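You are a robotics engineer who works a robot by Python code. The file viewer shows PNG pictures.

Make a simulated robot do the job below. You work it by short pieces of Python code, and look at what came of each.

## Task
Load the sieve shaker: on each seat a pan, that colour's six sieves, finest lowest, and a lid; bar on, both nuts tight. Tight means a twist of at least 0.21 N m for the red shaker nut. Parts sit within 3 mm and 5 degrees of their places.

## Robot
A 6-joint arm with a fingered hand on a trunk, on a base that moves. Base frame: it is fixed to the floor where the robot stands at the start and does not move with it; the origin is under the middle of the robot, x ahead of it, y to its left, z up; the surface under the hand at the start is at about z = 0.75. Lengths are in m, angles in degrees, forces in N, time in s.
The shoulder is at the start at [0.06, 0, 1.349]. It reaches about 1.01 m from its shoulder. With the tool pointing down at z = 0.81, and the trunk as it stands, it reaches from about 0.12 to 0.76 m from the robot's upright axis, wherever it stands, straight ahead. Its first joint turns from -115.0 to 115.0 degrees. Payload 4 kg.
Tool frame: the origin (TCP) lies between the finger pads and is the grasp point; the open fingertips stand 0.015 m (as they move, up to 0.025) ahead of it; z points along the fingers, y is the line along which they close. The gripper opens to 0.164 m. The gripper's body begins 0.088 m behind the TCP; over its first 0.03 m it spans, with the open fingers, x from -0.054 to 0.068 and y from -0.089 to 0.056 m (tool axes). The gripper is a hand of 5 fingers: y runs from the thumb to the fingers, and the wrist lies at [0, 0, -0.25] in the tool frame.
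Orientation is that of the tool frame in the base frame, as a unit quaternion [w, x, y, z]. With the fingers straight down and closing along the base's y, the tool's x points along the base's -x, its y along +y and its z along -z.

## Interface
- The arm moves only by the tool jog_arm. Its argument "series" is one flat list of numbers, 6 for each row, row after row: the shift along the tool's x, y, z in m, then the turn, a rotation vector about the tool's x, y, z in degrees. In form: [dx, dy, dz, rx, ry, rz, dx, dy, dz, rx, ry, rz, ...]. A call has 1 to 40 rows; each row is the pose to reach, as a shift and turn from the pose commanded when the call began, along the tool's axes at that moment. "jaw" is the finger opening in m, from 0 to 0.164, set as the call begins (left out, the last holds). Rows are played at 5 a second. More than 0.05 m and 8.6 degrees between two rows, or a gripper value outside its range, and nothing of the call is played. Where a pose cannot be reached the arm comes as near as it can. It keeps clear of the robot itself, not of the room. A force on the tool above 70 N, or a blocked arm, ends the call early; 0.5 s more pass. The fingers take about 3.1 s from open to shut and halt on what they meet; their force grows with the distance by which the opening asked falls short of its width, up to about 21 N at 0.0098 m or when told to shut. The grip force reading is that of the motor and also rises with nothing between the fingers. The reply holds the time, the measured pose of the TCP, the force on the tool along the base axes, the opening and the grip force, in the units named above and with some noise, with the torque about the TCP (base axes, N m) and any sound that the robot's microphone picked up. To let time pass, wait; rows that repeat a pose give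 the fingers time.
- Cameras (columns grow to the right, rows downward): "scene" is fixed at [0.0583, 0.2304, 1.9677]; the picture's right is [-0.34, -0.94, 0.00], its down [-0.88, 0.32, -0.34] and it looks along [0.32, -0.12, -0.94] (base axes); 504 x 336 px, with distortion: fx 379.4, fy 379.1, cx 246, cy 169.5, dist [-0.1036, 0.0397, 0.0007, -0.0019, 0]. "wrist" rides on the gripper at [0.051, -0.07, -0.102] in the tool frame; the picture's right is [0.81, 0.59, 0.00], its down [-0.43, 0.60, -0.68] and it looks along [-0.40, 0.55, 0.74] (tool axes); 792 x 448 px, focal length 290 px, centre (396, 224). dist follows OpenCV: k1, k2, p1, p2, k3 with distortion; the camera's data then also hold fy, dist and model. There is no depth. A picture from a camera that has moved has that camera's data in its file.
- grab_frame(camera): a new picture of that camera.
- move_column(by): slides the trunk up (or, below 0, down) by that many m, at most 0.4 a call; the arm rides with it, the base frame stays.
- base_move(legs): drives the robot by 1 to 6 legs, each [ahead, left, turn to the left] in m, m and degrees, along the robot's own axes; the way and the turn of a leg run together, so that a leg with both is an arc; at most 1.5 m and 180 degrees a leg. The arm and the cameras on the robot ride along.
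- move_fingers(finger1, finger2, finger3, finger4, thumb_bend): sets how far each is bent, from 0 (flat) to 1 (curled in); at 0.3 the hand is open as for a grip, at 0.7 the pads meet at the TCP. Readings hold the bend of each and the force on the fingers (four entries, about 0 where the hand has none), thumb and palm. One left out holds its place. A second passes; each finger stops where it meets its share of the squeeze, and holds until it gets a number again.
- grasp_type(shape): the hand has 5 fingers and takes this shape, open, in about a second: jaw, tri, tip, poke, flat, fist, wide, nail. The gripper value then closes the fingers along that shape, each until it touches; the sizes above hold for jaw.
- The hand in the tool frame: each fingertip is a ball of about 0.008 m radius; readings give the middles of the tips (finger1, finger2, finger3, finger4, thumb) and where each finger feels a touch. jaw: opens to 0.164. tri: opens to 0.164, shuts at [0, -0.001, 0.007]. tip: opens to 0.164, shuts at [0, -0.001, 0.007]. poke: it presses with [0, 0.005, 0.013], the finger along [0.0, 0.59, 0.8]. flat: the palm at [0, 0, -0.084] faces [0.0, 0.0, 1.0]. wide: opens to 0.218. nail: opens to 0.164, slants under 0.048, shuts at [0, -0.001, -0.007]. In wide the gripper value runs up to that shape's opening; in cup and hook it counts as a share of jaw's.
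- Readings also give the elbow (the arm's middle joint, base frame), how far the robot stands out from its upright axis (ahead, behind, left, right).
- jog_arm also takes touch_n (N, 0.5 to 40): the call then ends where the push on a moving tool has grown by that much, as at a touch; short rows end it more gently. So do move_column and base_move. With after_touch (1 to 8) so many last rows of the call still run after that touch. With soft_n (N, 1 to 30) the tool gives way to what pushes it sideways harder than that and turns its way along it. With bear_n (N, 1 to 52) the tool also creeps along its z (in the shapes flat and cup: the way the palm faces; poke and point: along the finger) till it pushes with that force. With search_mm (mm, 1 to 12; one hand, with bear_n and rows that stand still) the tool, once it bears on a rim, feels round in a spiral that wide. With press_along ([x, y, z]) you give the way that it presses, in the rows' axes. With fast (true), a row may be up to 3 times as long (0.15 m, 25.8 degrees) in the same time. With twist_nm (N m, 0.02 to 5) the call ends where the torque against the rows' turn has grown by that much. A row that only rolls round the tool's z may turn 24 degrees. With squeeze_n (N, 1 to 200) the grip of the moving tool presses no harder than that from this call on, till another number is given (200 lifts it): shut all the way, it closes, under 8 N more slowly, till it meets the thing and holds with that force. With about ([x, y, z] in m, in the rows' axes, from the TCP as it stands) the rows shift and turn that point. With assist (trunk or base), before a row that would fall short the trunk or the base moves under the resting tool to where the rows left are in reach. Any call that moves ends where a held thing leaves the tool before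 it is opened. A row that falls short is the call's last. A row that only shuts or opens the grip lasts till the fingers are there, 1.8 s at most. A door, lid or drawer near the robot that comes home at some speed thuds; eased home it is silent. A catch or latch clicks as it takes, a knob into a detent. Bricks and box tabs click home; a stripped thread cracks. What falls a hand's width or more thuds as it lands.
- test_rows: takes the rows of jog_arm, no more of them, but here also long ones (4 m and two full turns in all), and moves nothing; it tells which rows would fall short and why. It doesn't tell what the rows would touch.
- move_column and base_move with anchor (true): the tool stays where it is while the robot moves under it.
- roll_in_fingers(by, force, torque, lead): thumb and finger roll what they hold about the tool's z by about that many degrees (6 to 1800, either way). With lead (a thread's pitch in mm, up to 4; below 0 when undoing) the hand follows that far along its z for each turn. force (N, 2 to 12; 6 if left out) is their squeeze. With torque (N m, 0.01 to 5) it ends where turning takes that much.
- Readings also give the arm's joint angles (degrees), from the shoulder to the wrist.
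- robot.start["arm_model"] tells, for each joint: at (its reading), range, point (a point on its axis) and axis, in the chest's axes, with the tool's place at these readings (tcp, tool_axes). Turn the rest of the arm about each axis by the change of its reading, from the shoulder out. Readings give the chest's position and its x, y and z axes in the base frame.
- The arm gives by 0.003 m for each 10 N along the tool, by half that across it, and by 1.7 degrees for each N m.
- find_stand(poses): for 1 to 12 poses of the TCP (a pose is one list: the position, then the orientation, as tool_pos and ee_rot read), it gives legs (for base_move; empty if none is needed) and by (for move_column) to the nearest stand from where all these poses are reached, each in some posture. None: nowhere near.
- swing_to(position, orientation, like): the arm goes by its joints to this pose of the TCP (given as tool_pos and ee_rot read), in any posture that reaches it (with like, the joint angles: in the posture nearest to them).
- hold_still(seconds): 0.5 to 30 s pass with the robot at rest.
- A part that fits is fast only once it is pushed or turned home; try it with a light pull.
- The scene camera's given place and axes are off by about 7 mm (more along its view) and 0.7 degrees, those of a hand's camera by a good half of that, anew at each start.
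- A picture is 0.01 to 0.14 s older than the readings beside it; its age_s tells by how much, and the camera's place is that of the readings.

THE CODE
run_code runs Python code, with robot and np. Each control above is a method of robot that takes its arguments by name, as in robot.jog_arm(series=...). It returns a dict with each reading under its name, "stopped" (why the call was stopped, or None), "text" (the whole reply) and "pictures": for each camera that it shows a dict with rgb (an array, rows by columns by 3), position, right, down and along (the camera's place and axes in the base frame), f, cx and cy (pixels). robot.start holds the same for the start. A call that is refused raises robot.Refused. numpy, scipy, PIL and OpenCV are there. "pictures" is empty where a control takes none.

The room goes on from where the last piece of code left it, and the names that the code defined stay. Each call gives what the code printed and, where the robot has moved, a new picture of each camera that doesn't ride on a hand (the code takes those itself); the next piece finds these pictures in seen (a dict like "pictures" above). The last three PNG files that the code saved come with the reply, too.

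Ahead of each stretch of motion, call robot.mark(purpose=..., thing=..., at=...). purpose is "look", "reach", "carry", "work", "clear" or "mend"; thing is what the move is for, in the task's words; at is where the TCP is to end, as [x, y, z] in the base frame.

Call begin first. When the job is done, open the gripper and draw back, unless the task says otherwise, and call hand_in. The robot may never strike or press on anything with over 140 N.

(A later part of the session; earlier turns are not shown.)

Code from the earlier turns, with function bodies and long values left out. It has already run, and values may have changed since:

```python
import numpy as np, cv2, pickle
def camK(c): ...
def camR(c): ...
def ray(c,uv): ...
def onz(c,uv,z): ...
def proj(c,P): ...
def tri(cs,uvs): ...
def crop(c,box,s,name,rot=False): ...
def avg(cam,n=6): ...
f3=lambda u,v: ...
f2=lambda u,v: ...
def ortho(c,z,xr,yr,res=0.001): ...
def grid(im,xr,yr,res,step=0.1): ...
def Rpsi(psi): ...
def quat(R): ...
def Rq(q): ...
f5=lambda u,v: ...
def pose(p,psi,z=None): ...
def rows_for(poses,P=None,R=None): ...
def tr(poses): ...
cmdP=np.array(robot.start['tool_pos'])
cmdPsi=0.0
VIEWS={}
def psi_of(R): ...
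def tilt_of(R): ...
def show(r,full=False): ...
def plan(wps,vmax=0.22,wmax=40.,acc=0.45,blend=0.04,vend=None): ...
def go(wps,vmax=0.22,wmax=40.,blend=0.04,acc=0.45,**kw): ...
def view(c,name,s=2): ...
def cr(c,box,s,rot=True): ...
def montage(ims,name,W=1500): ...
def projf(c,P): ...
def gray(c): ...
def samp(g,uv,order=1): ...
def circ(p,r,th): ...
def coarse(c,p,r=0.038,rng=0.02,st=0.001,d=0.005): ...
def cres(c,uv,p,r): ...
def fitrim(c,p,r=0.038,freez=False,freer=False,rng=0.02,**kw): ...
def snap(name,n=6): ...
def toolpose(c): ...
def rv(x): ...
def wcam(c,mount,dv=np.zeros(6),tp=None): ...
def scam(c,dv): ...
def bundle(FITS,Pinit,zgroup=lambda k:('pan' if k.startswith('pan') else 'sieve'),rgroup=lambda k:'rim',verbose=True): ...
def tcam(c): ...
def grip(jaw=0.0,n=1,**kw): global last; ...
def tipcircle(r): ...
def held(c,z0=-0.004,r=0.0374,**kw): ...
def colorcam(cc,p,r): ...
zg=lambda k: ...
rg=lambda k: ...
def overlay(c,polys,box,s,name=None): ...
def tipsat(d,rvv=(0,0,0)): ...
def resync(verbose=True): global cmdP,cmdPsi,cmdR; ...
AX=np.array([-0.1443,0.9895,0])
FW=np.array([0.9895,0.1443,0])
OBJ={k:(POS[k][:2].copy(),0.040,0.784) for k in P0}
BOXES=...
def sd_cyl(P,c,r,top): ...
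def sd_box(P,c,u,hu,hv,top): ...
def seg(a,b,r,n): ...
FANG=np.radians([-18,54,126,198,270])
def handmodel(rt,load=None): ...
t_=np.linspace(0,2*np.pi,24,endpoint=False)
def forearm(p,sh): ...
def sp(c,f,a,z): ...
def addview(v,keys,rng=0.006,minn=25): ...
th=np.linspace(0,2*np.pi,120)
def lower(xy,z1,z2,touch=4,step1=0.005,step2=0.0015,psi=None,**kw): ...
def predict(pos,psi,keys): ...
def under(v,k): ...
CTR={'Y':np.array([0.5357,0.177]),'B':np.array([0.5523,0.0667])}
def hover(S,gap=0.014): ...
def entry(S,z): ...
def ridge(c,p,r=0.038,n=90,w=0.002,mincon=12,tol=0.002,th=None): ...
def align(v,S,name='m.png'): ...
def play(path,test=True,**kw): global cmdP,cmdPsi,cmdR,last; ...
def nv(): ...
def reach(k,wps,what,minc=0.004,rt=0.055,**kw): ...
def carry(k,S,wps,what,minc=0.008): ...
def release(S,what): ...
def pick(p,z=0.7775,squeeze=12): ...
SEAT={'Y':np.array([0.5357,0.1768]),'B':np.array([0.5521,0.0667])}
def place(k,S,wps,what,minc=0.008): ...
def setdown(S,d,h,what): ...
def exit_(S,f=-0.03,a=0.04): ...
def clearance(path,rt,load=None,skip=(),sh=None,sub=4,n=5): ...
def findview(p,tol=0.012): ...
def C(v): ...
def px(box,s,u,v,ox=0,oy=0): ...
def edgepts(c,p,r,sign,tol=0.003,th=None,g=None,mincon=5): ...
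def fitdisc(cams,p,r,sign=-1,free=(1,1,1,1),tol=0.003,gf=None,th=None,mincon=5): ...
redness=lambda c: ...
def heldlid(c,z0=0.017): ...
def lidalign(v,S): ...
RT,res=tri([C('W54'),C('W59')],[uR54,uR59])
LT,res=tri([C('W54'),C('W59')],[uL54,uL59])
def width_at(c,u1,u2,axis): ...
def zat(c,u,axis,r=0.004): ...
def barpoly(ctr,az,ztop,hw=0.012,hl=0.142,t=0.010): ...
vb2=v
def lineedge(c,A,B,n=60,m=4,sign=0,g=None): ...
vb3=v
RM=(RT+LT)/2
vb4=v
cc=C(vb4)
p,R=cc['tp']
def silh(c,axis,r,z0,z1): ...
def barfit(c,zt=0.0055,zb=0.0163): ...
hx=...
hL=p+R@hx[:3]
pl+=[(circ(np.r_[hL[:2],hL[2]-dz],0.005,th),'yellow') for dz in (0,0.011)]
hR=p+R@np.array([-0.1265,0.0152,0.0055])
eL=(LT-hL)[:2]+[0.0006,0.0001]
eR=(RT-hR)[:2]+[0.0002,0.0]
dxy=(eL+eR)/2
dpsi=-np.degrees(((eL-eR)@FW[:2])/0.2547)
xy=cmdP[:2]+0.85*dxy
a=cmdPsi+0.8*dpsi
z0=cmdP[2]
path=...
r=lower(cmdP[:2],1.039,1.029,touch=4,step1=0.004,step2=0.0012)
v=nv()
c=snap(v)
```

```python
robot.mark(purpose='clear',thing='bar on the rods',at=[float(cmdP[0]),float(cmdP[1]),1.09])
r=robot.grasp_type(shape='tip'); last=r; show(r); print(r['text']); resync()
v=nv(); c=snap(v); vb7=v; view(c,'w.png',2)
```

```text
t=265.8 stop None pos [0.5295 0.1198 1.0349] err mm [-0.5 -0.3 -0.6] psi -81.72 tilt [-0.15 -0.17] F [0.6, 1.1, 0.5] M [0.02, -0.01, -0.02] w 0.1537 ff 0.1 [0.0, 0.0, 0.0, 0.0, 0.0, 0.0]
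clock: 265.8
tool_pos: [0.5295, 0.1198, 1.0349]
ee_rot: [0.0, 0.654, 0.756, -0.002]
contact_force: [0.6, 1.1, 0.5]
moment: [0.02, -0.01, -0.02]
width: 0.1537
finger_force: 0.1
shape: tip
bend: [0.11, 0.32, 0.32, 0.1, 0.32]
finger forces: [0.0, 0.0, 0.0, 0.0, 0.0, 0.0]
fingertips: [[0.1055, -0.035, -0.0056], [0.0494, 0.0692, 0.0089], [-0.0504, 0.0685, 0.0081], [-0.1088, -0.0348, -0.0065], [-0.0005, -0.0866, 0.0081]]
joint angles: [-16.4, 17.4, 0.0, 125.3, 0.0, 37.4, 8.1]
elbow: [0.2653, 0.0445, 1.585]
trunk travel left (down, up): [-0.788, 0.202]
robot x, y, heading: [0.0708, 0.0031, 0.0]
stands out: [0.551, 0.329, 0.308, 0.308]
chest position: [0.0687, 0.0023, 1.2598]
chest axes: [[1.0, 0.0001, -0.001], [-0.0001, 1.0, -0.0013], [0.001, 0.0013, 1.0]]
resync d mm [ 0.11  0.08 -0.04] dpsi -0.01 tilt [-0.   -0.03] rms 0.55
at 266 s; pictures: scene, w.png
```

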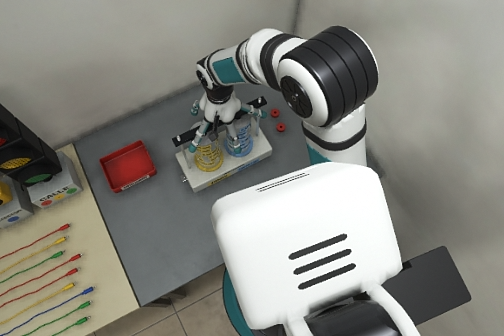

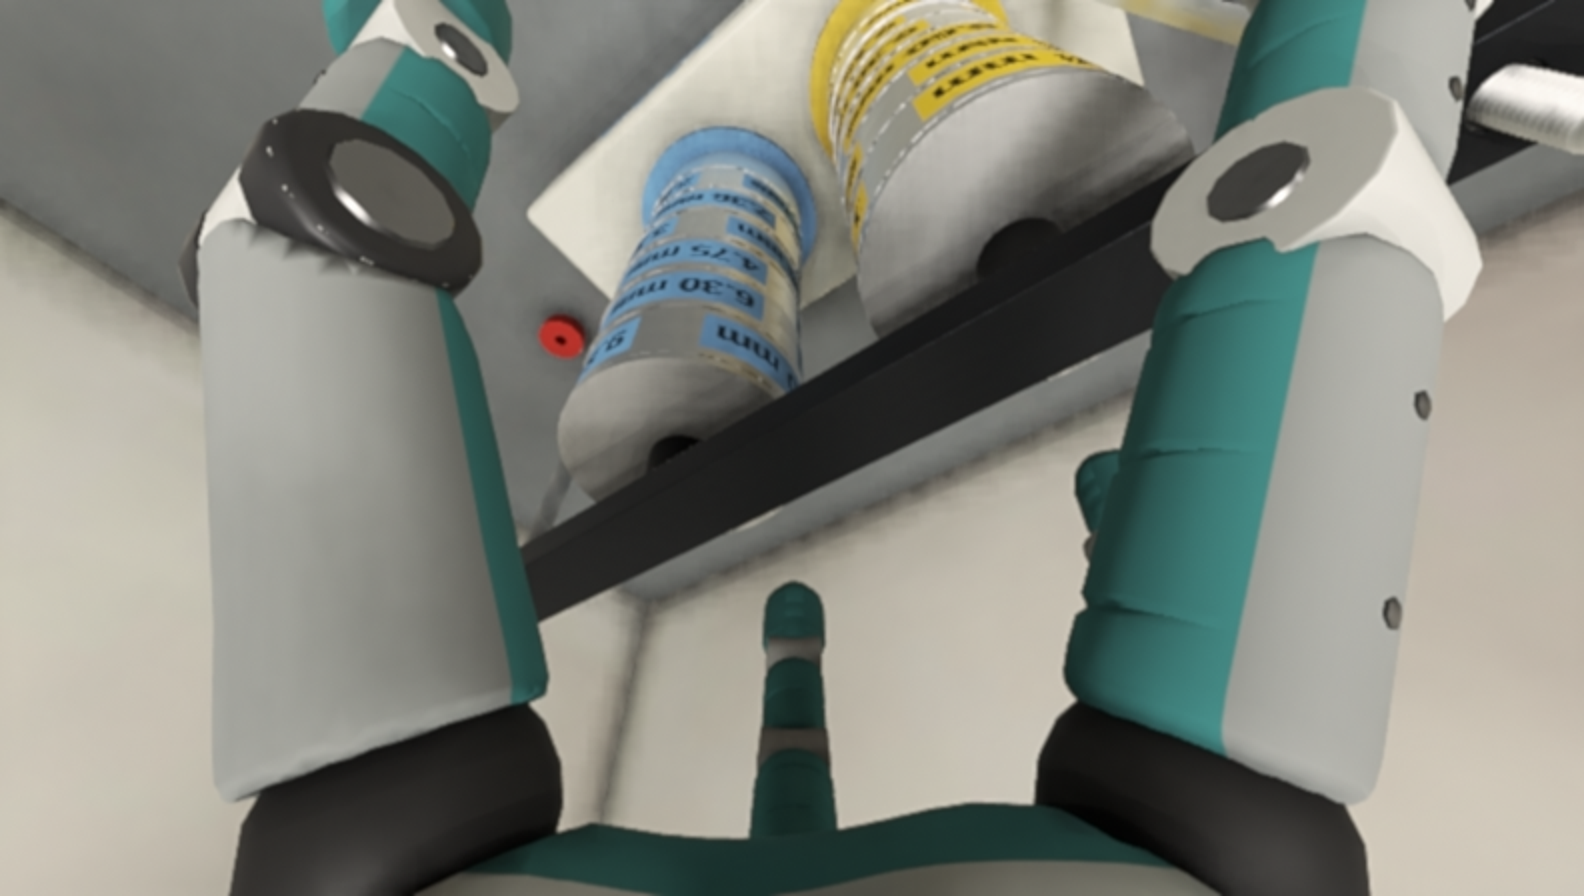

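```python
def handmodel(rt,load=None):
    S=[]
    for i,a in enumerate(FANG):
        r_=rt[i] if np.ndim(rt) else rt
        pip=np.interp(r_,[0.008,0.044,0.0656,0.09,0.12],[0.05,0.0693,0.0766,0.0745,0.085]); zp=np.interp(r_,[0.008,0.044,0.0656,0.09,0.12],[-0.035,-0.041,-0.046,-0.044,-0.052])
        dip=np.interp(r_,[0.008,0.044,0.0656,0.09,0.12],[0.02,0.0511,0.0685,0.087,0.108]); dz=np.interp(r_,[0.09,0.12],[0,-0.016])
        e=np.array([np.cos(a),np.sin(a),0]); z=np.array([0,0,1.])
        S+=[seg(e*0.048-0.09*z,e*pip+zp*z,0.0115,7),seg(e*pip+zp*z,e*dip+(dz-0.012)*z,0.010,5),seg(e*dip+(dz-0.012)*z,e*r_+(0.007+dz)*z,0.0085,3)]
    S.append(seg([0,0,-0.11],[0,0,-0.125],0.056,2)); S.append(seg([0,0,-0.15],[0,0,-0.25],(0.04,0.052),6))
    S.append(seg([0.03,-0.04,-0.125],[0.057,-0.078,-0.115],0.018,5))
    if load is not None: S.append(load)
    return np.vstack(S)
def tipr(r): return [0.12,r,r,0.12,r]
_sdbox=sd_box
def sd_box(P,c,u,hu,hv,top,bot=None):
    if bot is None: return _sdbox(P,c,u,hu,hv,top)
    d=P[:,:2]-c; q=np.c_[abs(d@u)-hu,abs(d@np.array([-u[1],u[0]]))-hv,abs(P[:,2]-(top+bot)/2)-(top-bot)/2]
    return np.linalg.norm(np.maximum(q,0),axis=1)+np.minimum(q.max(1),0)
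BOXES['bar']=(RM[:2],FW[:2],0.012,0.146,1.030,1.018)
NUT={'nut2':np.array([0.5824,-0.1041,0.7667]),'nut1':np.array([0.6435,-0.106,0.7667])}
q=NUT['nut2']; a=0
wps=[(cmdP[0],cmdP[1],1.10,cmdPsi,0.04),(q[0]-0.005,q[1]-0.03,1.095,-25,0.07),(q[0],q[1]-0.025,0.93,a,0.05),(q[0],q[1],0.81,a)]
path=plan(wps); Q=np.array([np.r_[cmdP,cmdPsi]]+[np.r_[p,b] for p,b in path])
clearance(Q[:7],tipr(0.086)); clearance(Q[3:12],tipr(0.055)); m=clearance(Q[3:],tipr(0.031))
clearance(np.array([[q[0],q[1],0.81,a],[q[0],q[1],0.769,a]]),tipr(0.031))
```

```text
rows 6 clear: stackB 23mm@0.0#44, stackY 24mm@0.0#29, bar 33mm@0.0#14, knobB 36mm@0.0#44, knobY 38mm@0.0#29
rows 8 clear: rodR 32mm@4.5#29, bar 41mm@8.0#24, knobB 64mm@2.2#29, knobY 76mm@0.0#29, stackB 81mm@3.5#29
rows 15 clear: nut2 29mm@15.0#74, rodR 32mm@3.8#29, shaker 34mm@15.0#24, bar 35mm@15.0#81, nut1 40mm@15.0#44
rows 1 clear: nut2 5mm@1.0#74, shaker 13mm@1.0#21, nut1 25mm@1.0#44, bar 32mm@0.8#82, rodR 37mm@0.0#21
at 266 s; pictures: none, as the robot has not moved
```

```python
robot.mark(purpose='reach',thing='red shaker nut (first)',at=[float(q[0]),float(q[1]),0.769])
r=play(path,jaw=0.048); resync(); print(r['fingertips'])
v=nv(); c=snap(v); vn0=v; view(c,'w.png',2)
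def nutness(c): 
    I=c['rgb'].astype(float); return I[...,0]-I[...,1]
cc=C(v)
x=fitdisc([cc],q,0.0158,free=(1,1,0,1),gf=nutness,tol=0.002); print(x)
xh=fitdisc([cc],x[0][:3],0.0044,sign=1,free=(1,1,0,1),gf=nutness,tol=0.0012); print(xh)
overlay(cc,[(circ(x[0][:3],x[0][3],th),'lime'),(circ(xh[0][:3],xh[0][3],th),'cyan')],(320,80,480,220),6,'m.png')
```

```text
t=269.8 stop None pos [ 0.5809 -0.105   0.8095] err mm [-1.5 -0.9 -0.5] psi -0.00 tilt [-0.23 -0.11] F [0.0, 0.1, -0.1] M [0.01, -0.01, 0.06] w 0.0488 ff 0.1 [0.1, 0.0, 0.1, 0.0, 0.0, 0.1]
resync d mm [-0.14 -0.09  0.04] dpsi -0.00 tilt [-0.02  0.  ] rms 0.26
[[0.1092, -0.0351, -0.0073], [0.0188, 0.026, 0.0076], [-0.0188, 0.0262, 0.0061], [-0.1097, -0.0364, -0.0084], [0.0001, -0.0322, 0.0055]]
(array([ 0.5819, -0.1038,  0.7667,  0.0157]), [89], 82, 0.29499114315172964)
(array([ 0.5819, -0.1038,  0.7667,  0.004 ]), [90], 90, 0.14765768860453504)
at 270 s; pictures: scene, w.png, m.png
```

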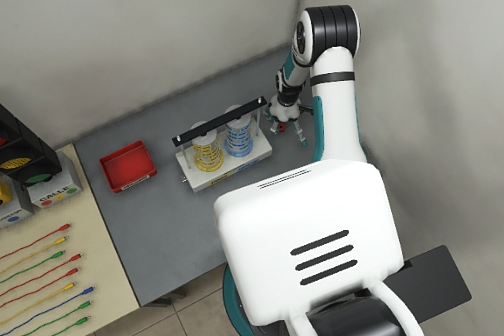

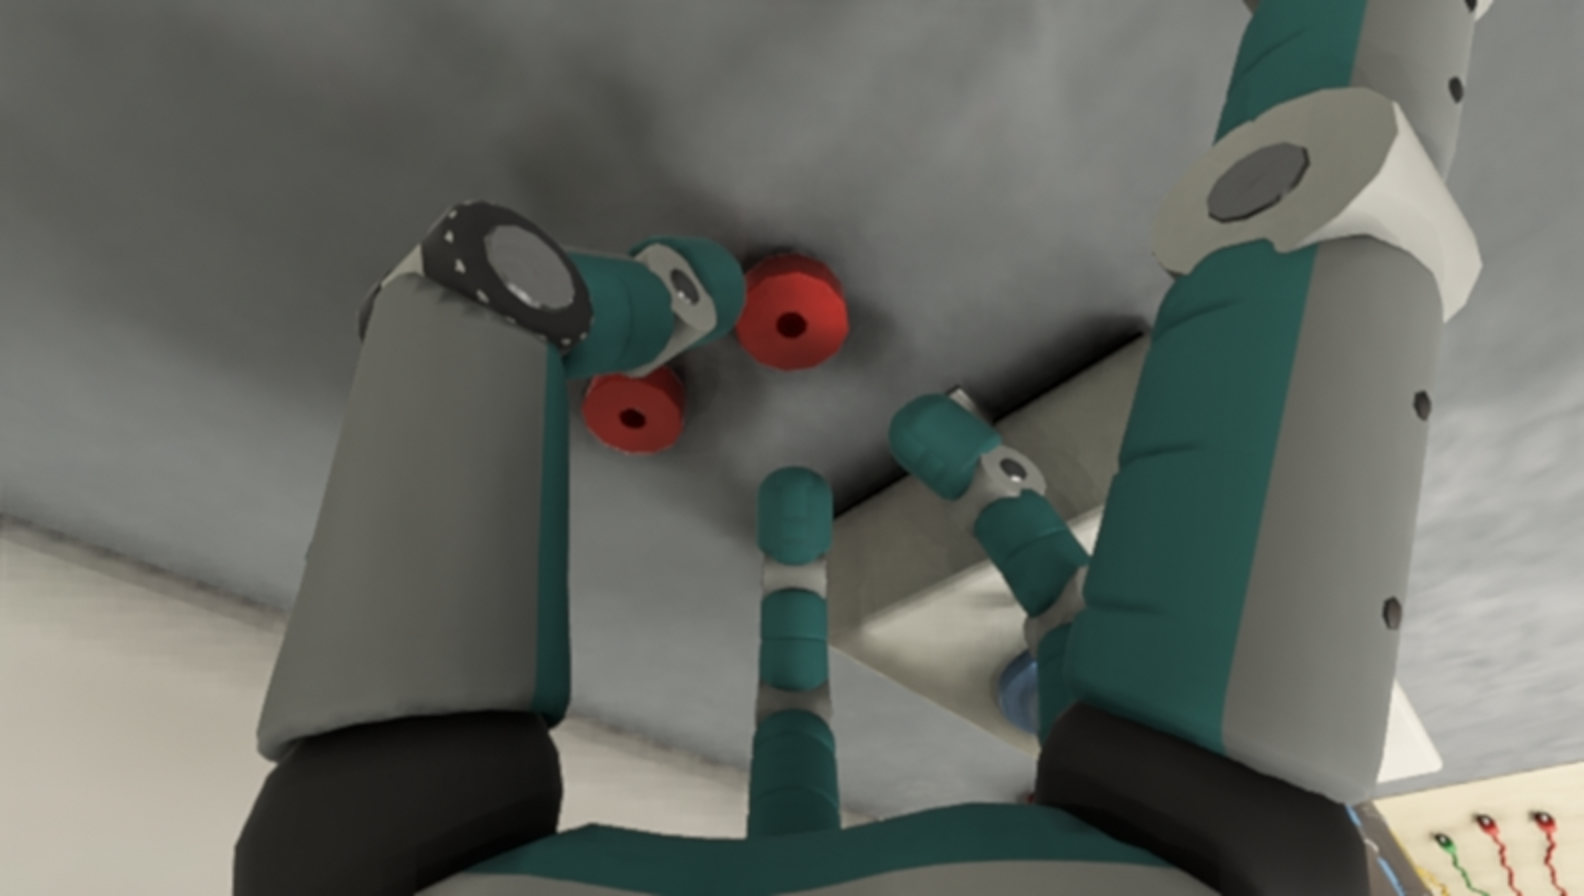

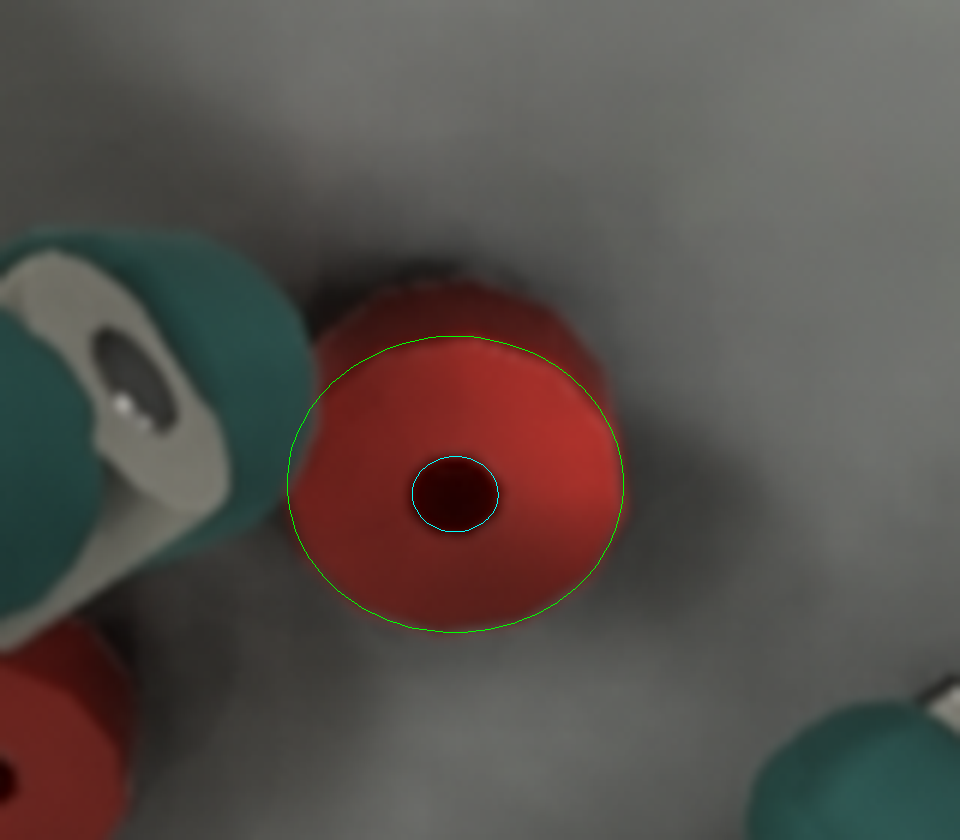

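```python
q=xh[0][:3].copy(); vv=ray(cc,(320+455/6,80+281/6))[0]; t=(np.linalg.norm(q[:2]-cc['position'][:2])-0.0158)/np.hypot(vv[0],vv[1]); print('nut bottom z',cc['position'][2]+t*vv[2])
x1=fitdisc([cc],NUT['nut1'],0.004,sign=1,free=(1,1,0,0),gf=nutness,tol=0.002); print(x1); NUT['nut1']=x1[0][:3]
path=plan([(q[0],q[1],0.79,a,0.01),(q[0],q[1],0.7688,a)],vmax=0.04)
r=play(path,touch_n=3); resync(); assert not r['stopped']
r=grip(0.0,squeeze_n=8); resync(); print(r['fingertips'],r.get('touch'))
def heldnut(c,z0=0.002,name='m.png'):
    tc=tcam(c); xh=fitdisc([tc],[0,0,z0],0.004,sign=1,free=(1,1,0,0),gf=nutness,tol=0.003)
    x=fitdisc([tc],xh[0][:3],0.0157,free=(1,1,1,0),gf=nutness,tol=0.0015)
    xh=fitdisc([tc],x[0][:3],0.004,sign=1,free=(1,1,0,1),gf=nutness,tol=0.0012)
    print('outer',x,'bore',xh)
    overlay(tc,[(circ(x[0][:3],x[0][3],th),'lime'),(circ(xh[0][:3],xh[0][3],th),'cyan')],(320,130,480,270),6,name)
    return x[0],xh[0]
v=nv(); c=snap(v); vn1=v; hn=heldnut(c); view(c,'w.png',1)
```

```text
nut bottom z 0.7562676453477004
(array([ 0.6432, -0.1058,  0.7667,  0.004 ]), [90], 90, 0.3496929927569578)
t=272.5 stop None pos [ 0.5816 -0.1036  0.769 ] err mm [-0.3  0.2  0.2] psi -0.00 tilt [-0.11 -0.11] F [0.0, 0.8, 0.4] M [0.04, 0.02, -0.01] w 0.0488 ff 0.1 [0.0, 0.0, 0.1, 0.0, 0.0, 0.0]
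resync d mm [0.05 0.16 0.05] dpsi 0.01 tilt [-0.01  0.  ] rms 0.28
t=274.2 stop None pos [ 0.5811 -0.1039  0.7691] err mm [-0.9 -0.3  0.2] psi -0.00 tilt [-0.11 -0.11] F [0.0, 0.7, -0.2] M [-0.01, -0.01, 0.04] w 0.028 ff 7.8 [0.0, 4.1, 3.8, 0.0, 6.6, 0.0]
resync d mm [-0.06 -0.06 -0.02] dpsi 0.02 tilt [0.01 0.02] rms 0.26
[[0.1031, -0.0332, -0.0026], [0.0118, 0.0172, 0.0053], [-0.0142, 0.0179, 0.0058], [-0.1033, -0.0342, -0.0024], [0.0003, -0.0201, 0.0062]] [None, [0.0065, 0.0131, 0.0054], [-0.0106, 0.0129, 0.0055], None, [0.0008, -0.0136, 0.0058]]
outer (array([-0.0006,  0.0004,  0.0008,  0.0157]), [86], 74, 0.4320856334758042) bore (array([-0.0006,  0.0006,  0.0008,  0.004 ]), [90], 90, 0.2300123832410868)
at 274 s; pictures: scene, m.png, w.png
```

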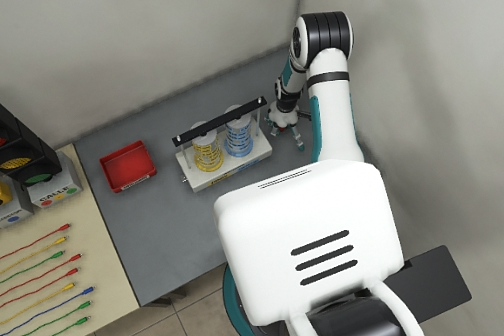

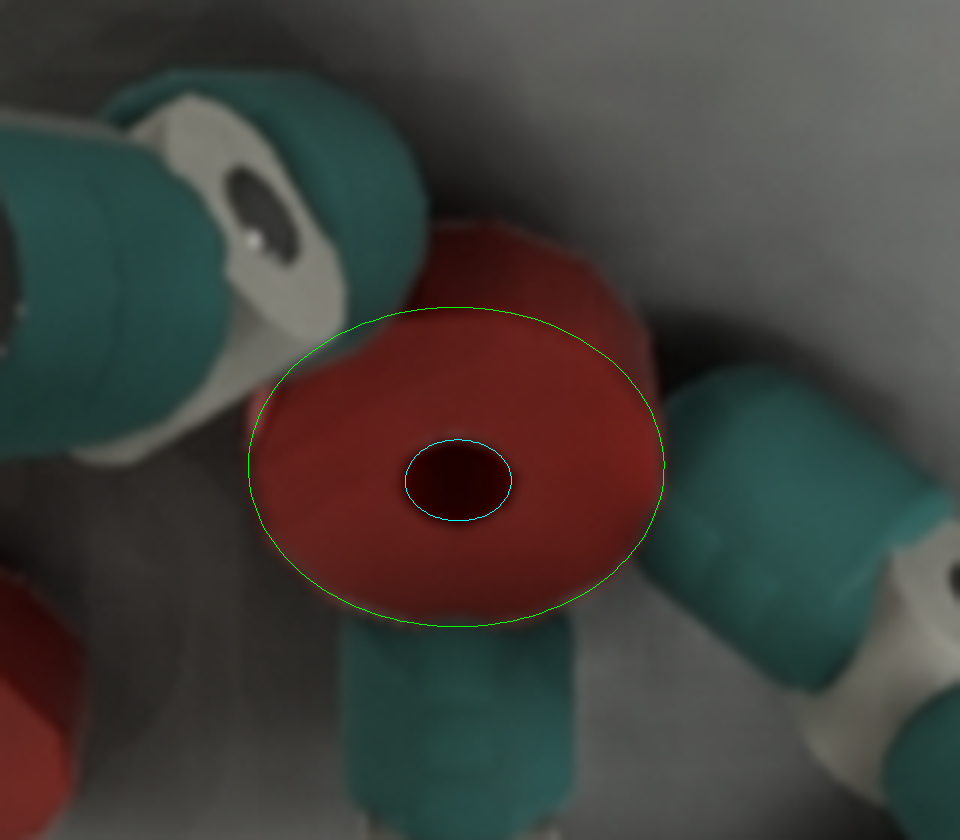

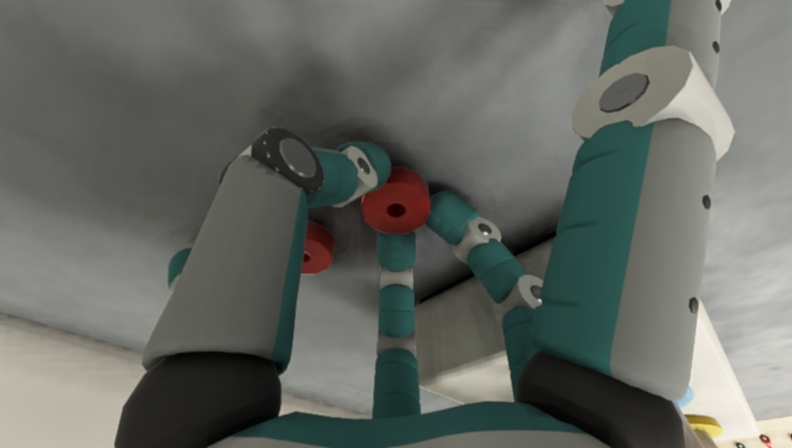

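```python
hn_=np.array([-0.0011,0.001,0.0017]); a=0
NUTLOAD=np.vstack([np.c_[0.012*np.cos(t_[::2]),0.012*np.sin(t_[::2]),np.full(12,0.008),np.full(12,0.005)],[[0,0,0.0138,0.005]]])
tgt=RT[:2]-(Rpsi(a)@hn_)[:2]
wps=[(cmdP[0],cmdP[1]-0.015,0.88,a,0.05),(cmdP[0]-0.003,cmdP[1]-0.012,1.10,a,0.06),(tgt[0],tgt[1],1.10,a,0.022),(tgt[0],tgt[1],1.072,a)]
path=plan(wps); m=clearance(path,[0.11,0.022,0.022,0.11,0.02],NUTLOAD,skip=('nut2',)); assert m>0.003
robot.mark(purpose='carry',thing='red shaker nut onto the right rod',at=[float(tgt[0]),float(tgt[1]),1.065])
r=play(path); resync(); OBJ.pop('nut2'); print(r['fingertips'])
v=nv(); c=snap(v); vn2=v; hn=heldnut(c); view(c,'w.png',2)
```

```text
rows 14 clear: rodR 4mm@14.0#100, shaker 17mm@0.0#21, bar 23mm@14.0#100, nut1 26mm@0.0#43, knobB 55mm@14.0#29
t=277.5 stop None pos [ 0.5631 -0.0039  1.0717] err mm [ 1.5  0.6 -0.3] psi -0.00 tilt [-0.11 -0.11] F [0.2, -0.4, -0.2] M [-0.01, -0.01, 0.01] w 0.0278 ff 8.0 [0.0, 4.2, 4.0, 0.0, 6.4, 0.0]
resync d mm [ 0.06  0.04 -0.12] dpsi -0.02 tilt [-0.01 -0.01] rms 0.27
[[0.0892, -0.0291, 0.0048], [0.0118, 0.0172, 0.0053], [-0.0125, 0.0175, 0.0065], [-0.0891, -0.0293, 0.0047], [0.0003, -0.0201, 0.0062]]
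outer (array([-0.001 ,  0.0014,  0.0021,  0.0157]), [84], 67, 0.4583284223001335) bore (array([-0.0012,  0.0016,  0.0021,  0.004 ]), [90], 90, 0.13326664147813394)
at 278 s; pictures: scene, m.png, w.png
```

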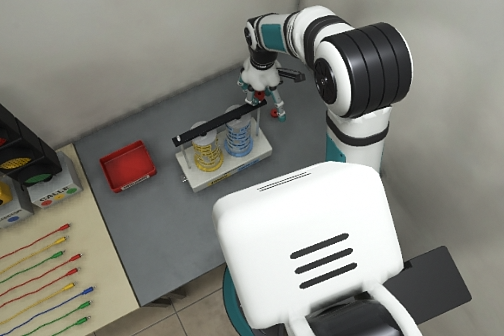

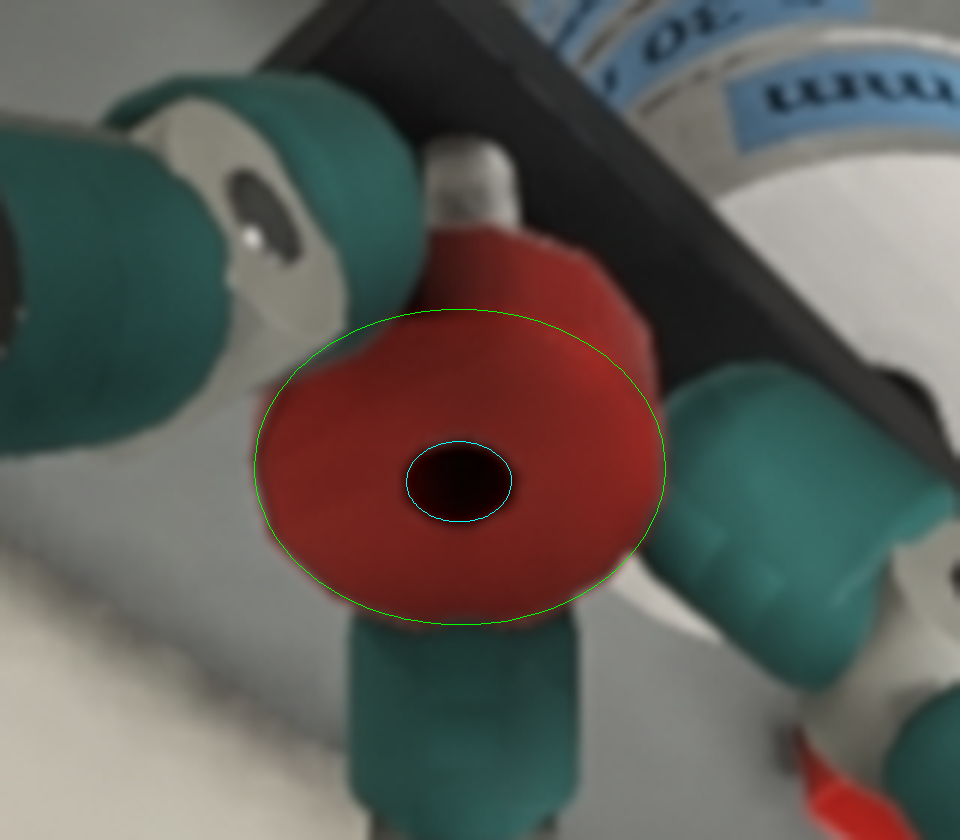

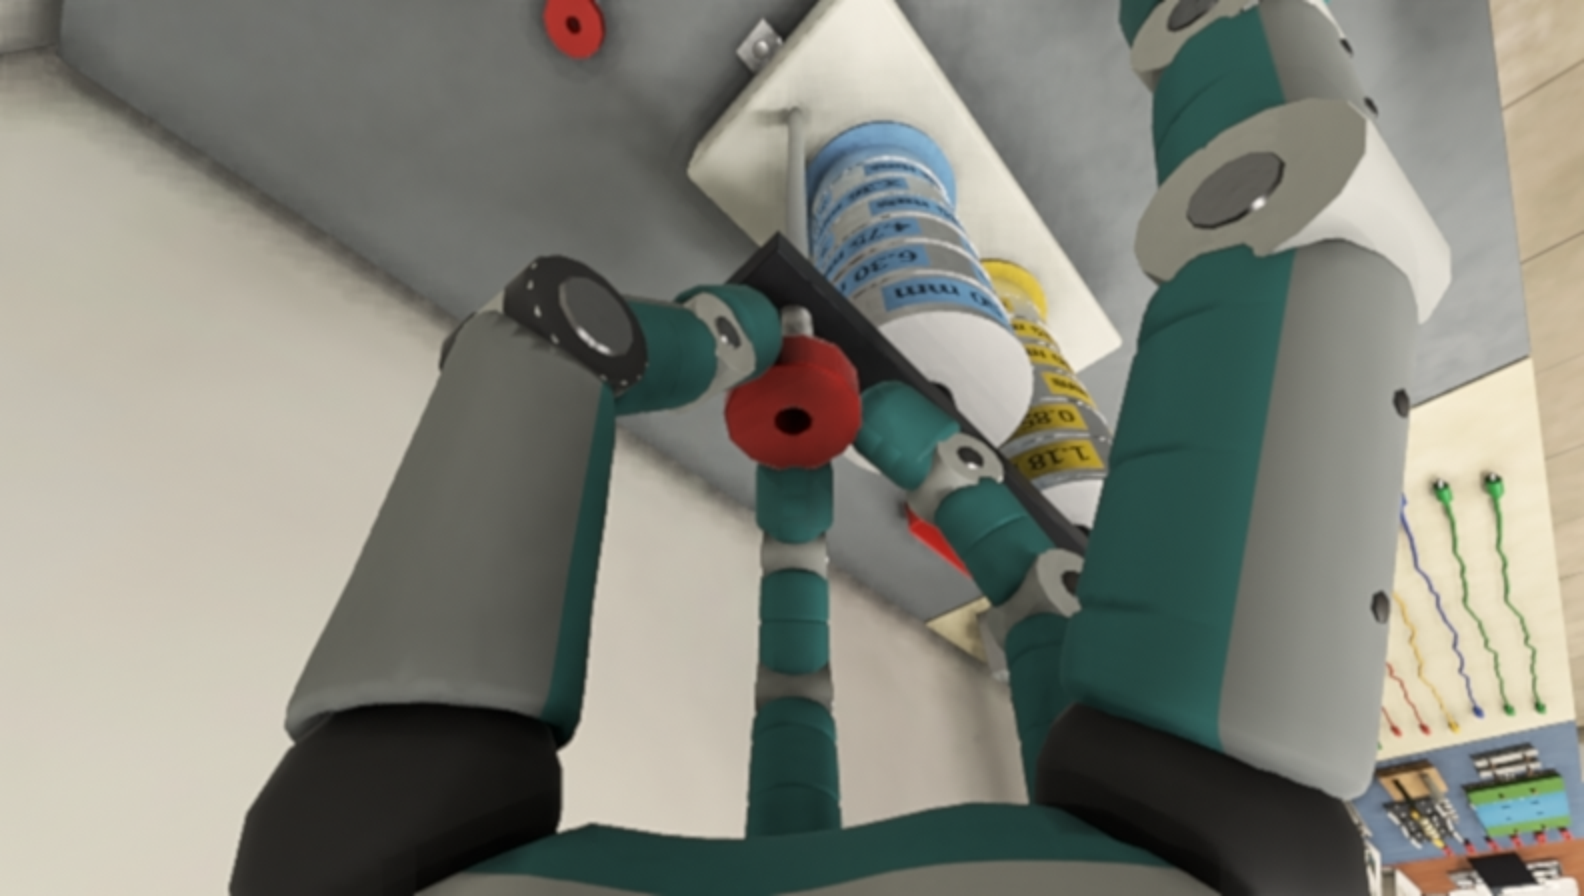

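```python
def nutalign(v,rod,h,bartop=1.0295,name='m.png'):
    cc=C(v); p,R=cc['tp']; ctr=p+R@h
    pl=silh(cc,rod,0.004,bartop,1.048)+silh(cc,rod,0.0035,0.808,1.0)+[(circ(np.r_[rod[:2],z],r_,th),'red') for z,r_ in ((bartop,0.004),(1.048,0.0033),(0.808,0.0035))]
    pl+=[(circ(np.r_[ctr[:2],ctr[2]-dz],0.004,th),'lime') for dz in (0,0.0165)]+[(circ(np.r_[CTR[S],1.0015],0.0393,th),'cyan') for S in 'YB']
    u=np.r_[RM[:2],bartop]; pl.append(([u+i*0.1455*AX+j*0.012*FW for i,j in ((1,1),(1,-1),(-1,-1),(-1,1),(1,1))],'yellow'))
    overlay(cc,pl,(330,40,530,240),6,name); print('nut',ctr,'rod',rod,'d mm',np.round((rod-ctr)*1e3,1),'tool',p,'cmd',cmdP)
    return (rod-ctr)[:2],p,R
h=np.array([-0.0011,0.0014,0.0019]); d,p,R=nutalign(vn2,RT,h)
```

```text
nut [ 0.5641 -0.0023  1.0698] rod [ 0.5627 -0.0035  1.0478] d mm [ -1.3  -1.2 -22. ] tool [ 0.563  -0.0037  1.0717] cmd [ 0.5617 -0.0044  1.0719]
at 278 s; pictures: m.png
```

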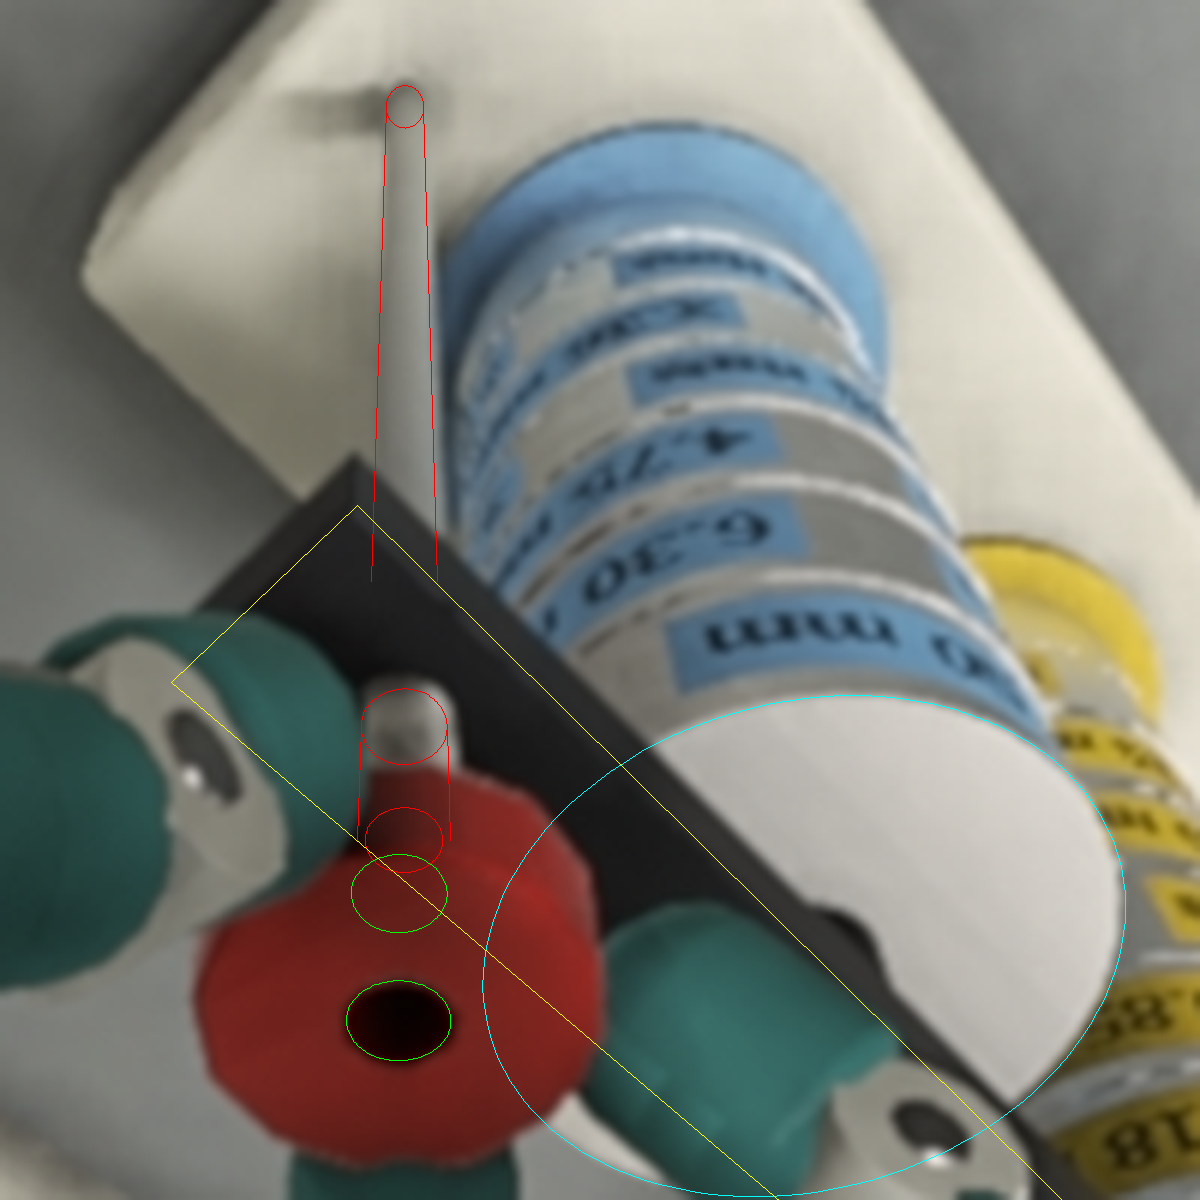

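```python
dxy=np.array([-0.0013,-0.0006]); xy=cmdP[:2]+dxy; z0=cmdP[2]
path=[(np.r_[cmdP[:2]+0.6*dxy,z0-0.001],a),(np.r_[xy,z0-0.002],a)]+[(np.r_[xy,z],a) for z in np.arange(z0-0.003,1.0595,-0.0008)]
r=play(path,touch_n=2); resync(); print(r['stopped'],r['fingertips'])
v=nv(); c=snap(v); vn3=v; hn=heldnut(c,name='p.png'); d,p,R=nutalign(v,RT+[-0.0005,0.00035,0],h)
```

```text
t=280.5 stop None pos [ 0.5614 -0.0048  1.0608] err mm [1.  0.2 0.7] psi -0.00 tilt [-0.11 -0.11] F [1.0, -0.2, -0.5] M [-0.02, 0.01, -0.01] w 0.0278 ff 8.0 [0.1, 4.0, 4.1, 0.0, 6.6, 0.0]
resync d mm [-0.05 -0.13  0.02] dpsi -0.00 tilt [ 0.01 -0.01] rms 0.28
None [[0.0892, -0.0291, 0.0048], [0.0118, 0.0172, 0.0053], [-0.0125, 0.0175, 0.0065], [-0.0891, -0.0293, 0.0047], [0.0003, -0.0201, 0.0062]]
outer (array([-0.0011,  0.0017,  0.0022,  0.0157]), [84], 69, 0.4960227348879794) bore (array([-0.0013,  0.0017,  0.0022,  0.0041]), [90], 90, 0.11060569172406427)
nut [ 0.5627 -0.003   1.0585] rod [ 0.5622 -0.0031  1.0478] d mm [ -0.4  -0.2 -10.7] tool [ 0.5616 -0.0044  1.0604] cmd [ 0.5604 -0.0052  1.0601]
at 281 s; pictures: scene, p.png, m.png
```

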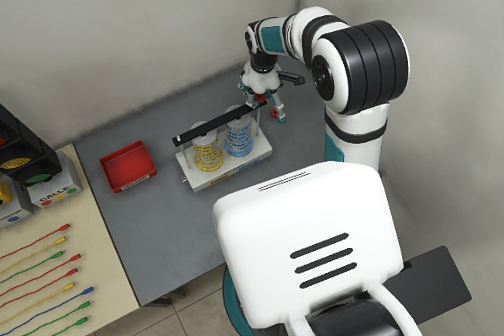

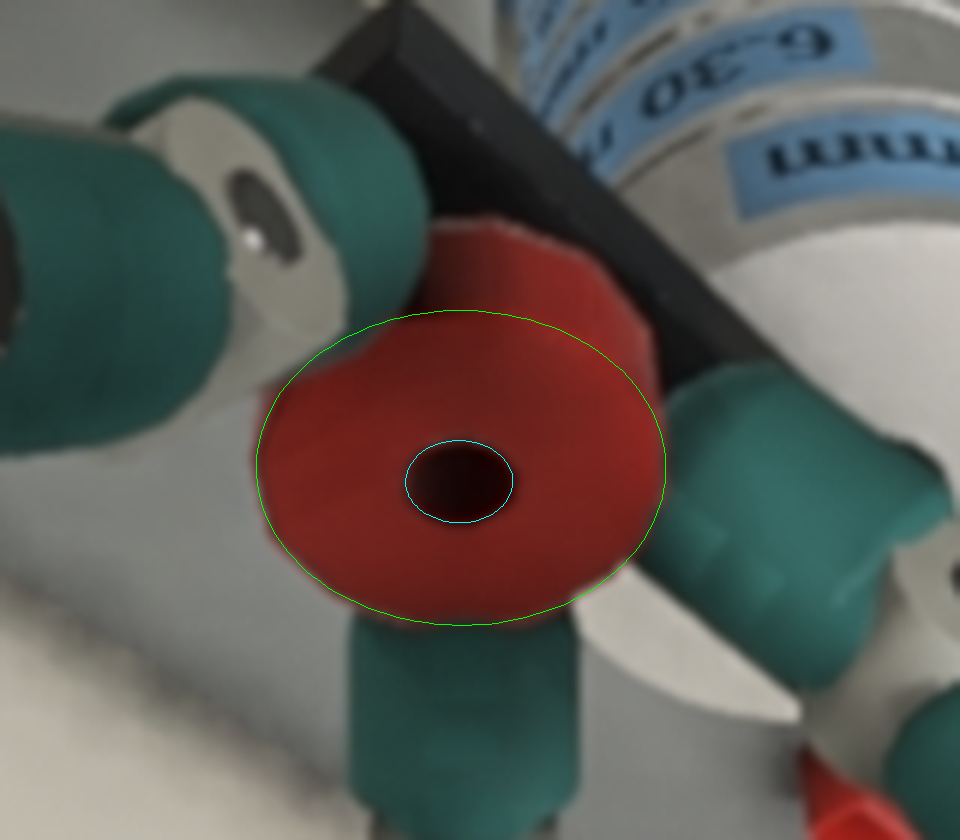

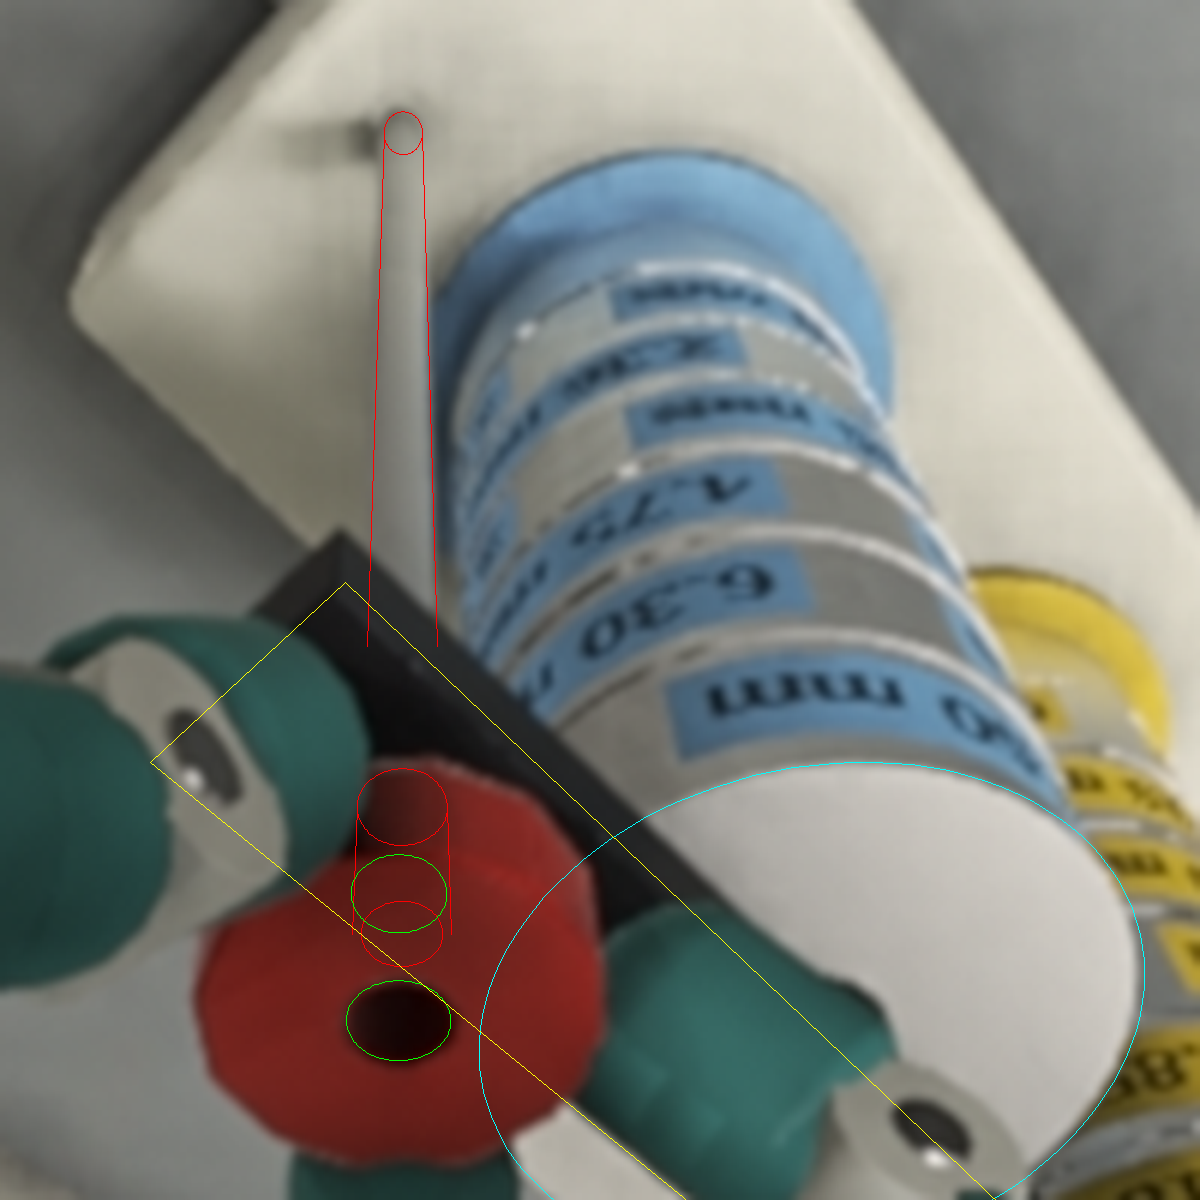

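```python
z0=cmdP[2]; xy=cmdP[:2]+[-0.0002,-0.0001]
path=[(np.r_[xy,z],a) for z in np.arange(z0-0.0008,1.0455,-0.0008)]
r=play(path,touch_n=2); resync(); print(r['text'])
v=nv(); c=snap(v); vn4=v; hn=heldnut(c,name='p.png')
```

```text
t=282.8 stop stopped in row 9: the force on the tool changed by as much as was asked; the commanded pose now lies on the row's line, as far along as the tool got pos [ 0.5605 -0.005   1.0531] err mm [0.3 0.3 7.4] psi -0.00 tilt [-0.11 -0.11] F [0.4, -2.3, -0.7] M [-0.03, 0.02, 0.02] w 0.028 ff 7.8 [0.1, 4.4, 3.6, 0.0, 7.3, 0.0]
resync d mm [0.09 0.06 8.75] dpsi -0.00 tilt [-0.01 -0.  ] rms 0.25
clock: 282.8
tool_pos: [0.5605, -0.005, 1.0531]
ee_rot: [-0.001, 0.0, 1.0, -0.001]
contact_force: [0.4, -2.3, -0.7]
moment: [-0.03, 0.02, 0.02]
width: 0.028
finger_force: 7.8
shape: tip
bend: [0.27, 0.64, 0.63, 0.27, 0.63]
finger forces: [0.1, 4.4, 3.6, 0.0, 7.3, 0.0]
fingertips: [[0.0892, -0.0291, 0.0048], [0.0118, 0.0172, 0.0053], [-0.0125, 0.0175, 0.0065], [-0.0891, -0.0293, 0.0047], [0.0003, -0.0201, 0.0062]]
touch: [-, [0.0081, 0.0136, 0.0063], [-0.0096, 0.013, 0.0057], -, [0.0011, -0.0136, 0.0059]]
joint angles: [0.7, 16.8, 0.0, 122.6, 0.0, 40.7, -90.8]
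elbow: [0.2649, -0.0035, 1.5893]
joints allow a turn about the tool's z of: [260.0, -80.0]
trunk travel left (down, up): [-0.788, 0.202]
robot x, y, heading: [0.0707, 0.0031, 0.0]
stands out: [0.593, 0.329, 0.308, 0.308]
chest position: [0.069, 0.0013, 1.259]
chest axes: [[1.0, 0.0, -0.0011], [0.0, 1.0, -0.0007], [0.0011, 0.0007, 1.0]]
stopped in row 9: the force on the tool changed by as much as was asked; the commanded pose now lies on the row's line, as far along as the tool got
outer (array([-0.0009,  0.0014,  0.0021,  0.0157]), [85], 74, 0.5040628795964321) bore (array([-0.0011,  0.0014,  0.0021,  0.0041]), [90], 90, 0.12088549469387928)
at 283 s; pictures: scene, p.png
```

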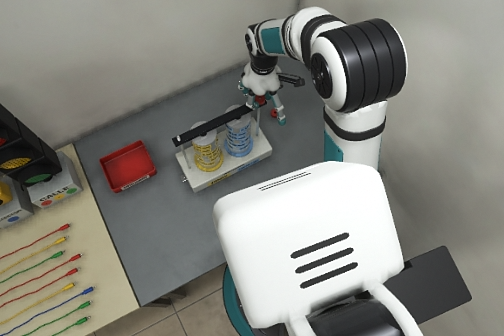

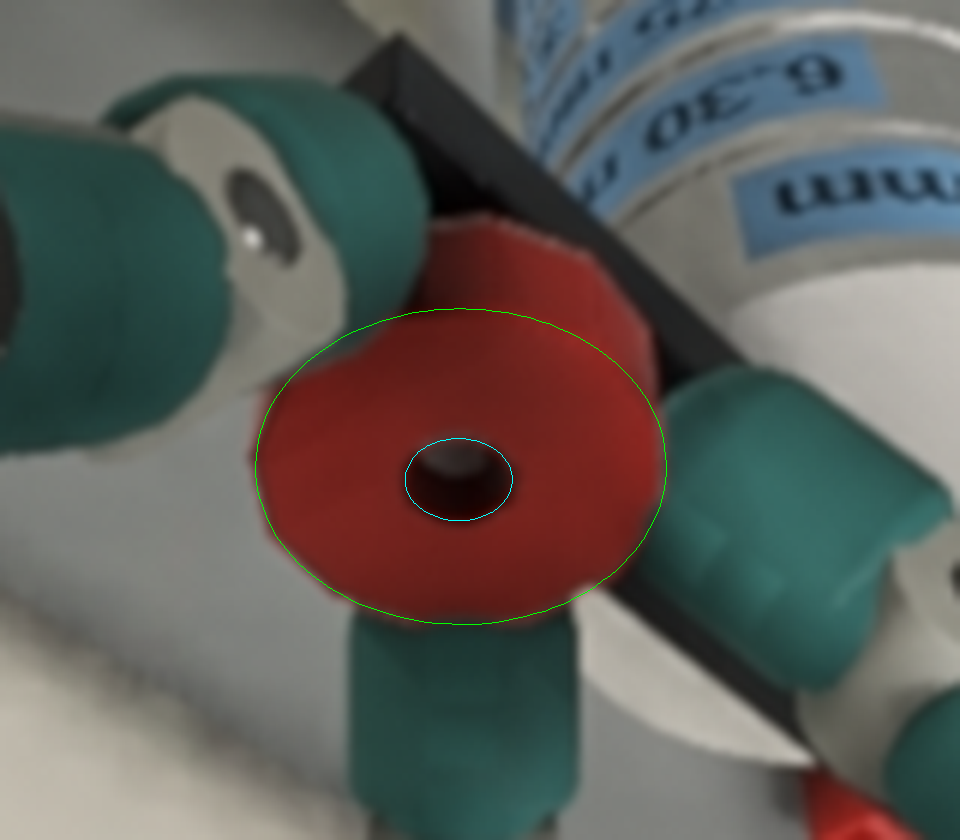

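```python
robot.mark(purpose='work',thing='screw down the red shaker nut on the right rod',at=[float(cmdP[0]),float(cmdP[1]),1.048])
z0=cmdP[2]; xy=cmdP[:2]+[0.0,-0.0003]
path=[(np.r_[xy,z0-0.0008*i],a) for i in range(1,8)]
r=play(path,touch_n=3.5); resync(); print(r['stopped'],r['fingertips'])
v=nv(); c=snap(v); vn5=v; hn=heldnut(c,name='p.png')
```

```text
t=284.2 stop stopped in row 5: the force on the tool changed by as much as was asked; the commanded pose now lies on the row's line, as far along as the tool got pos [ 0.5606 -0.005   1.0527] err mm [0.4 0.5 3.9] psi -0.00 tilt [-0.11 -0.11] F [-0.5, -1.2, 0.5] M [-0.03, 0.03, -0.02] w 0.0283 ff 7.7 [0.0, 4.5, 4.3, 0.0, 7.9, 0.1]
resync d mm [-0.    0.06  4.27] dpsi 0.00 tilt [0. 0.] rms 0.27
stopped in row 5: the force on the tool changed by as much as was asked; the commanded pose now lies on the row's line, as far along as the tool got [[0.0892, -0.0291, 0.0048], [0.0118, 0.0172, 0.0053], [-0.0125, 0.0175, 0.0065], [-0.0891, -0.0293, 0.0047], [0.0003, -0.0201, 0.0062]]
outer (array([-0.0009,  0.0014,  0.0017,  0.0157]), [84], 74, 0.4793800705807806) bore (array([-0.0011,  0.0014,  0.0017,  0.0041]), [90], 90, 0.1271968127300647)
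at 284 s; pictures: scene, p.png
```

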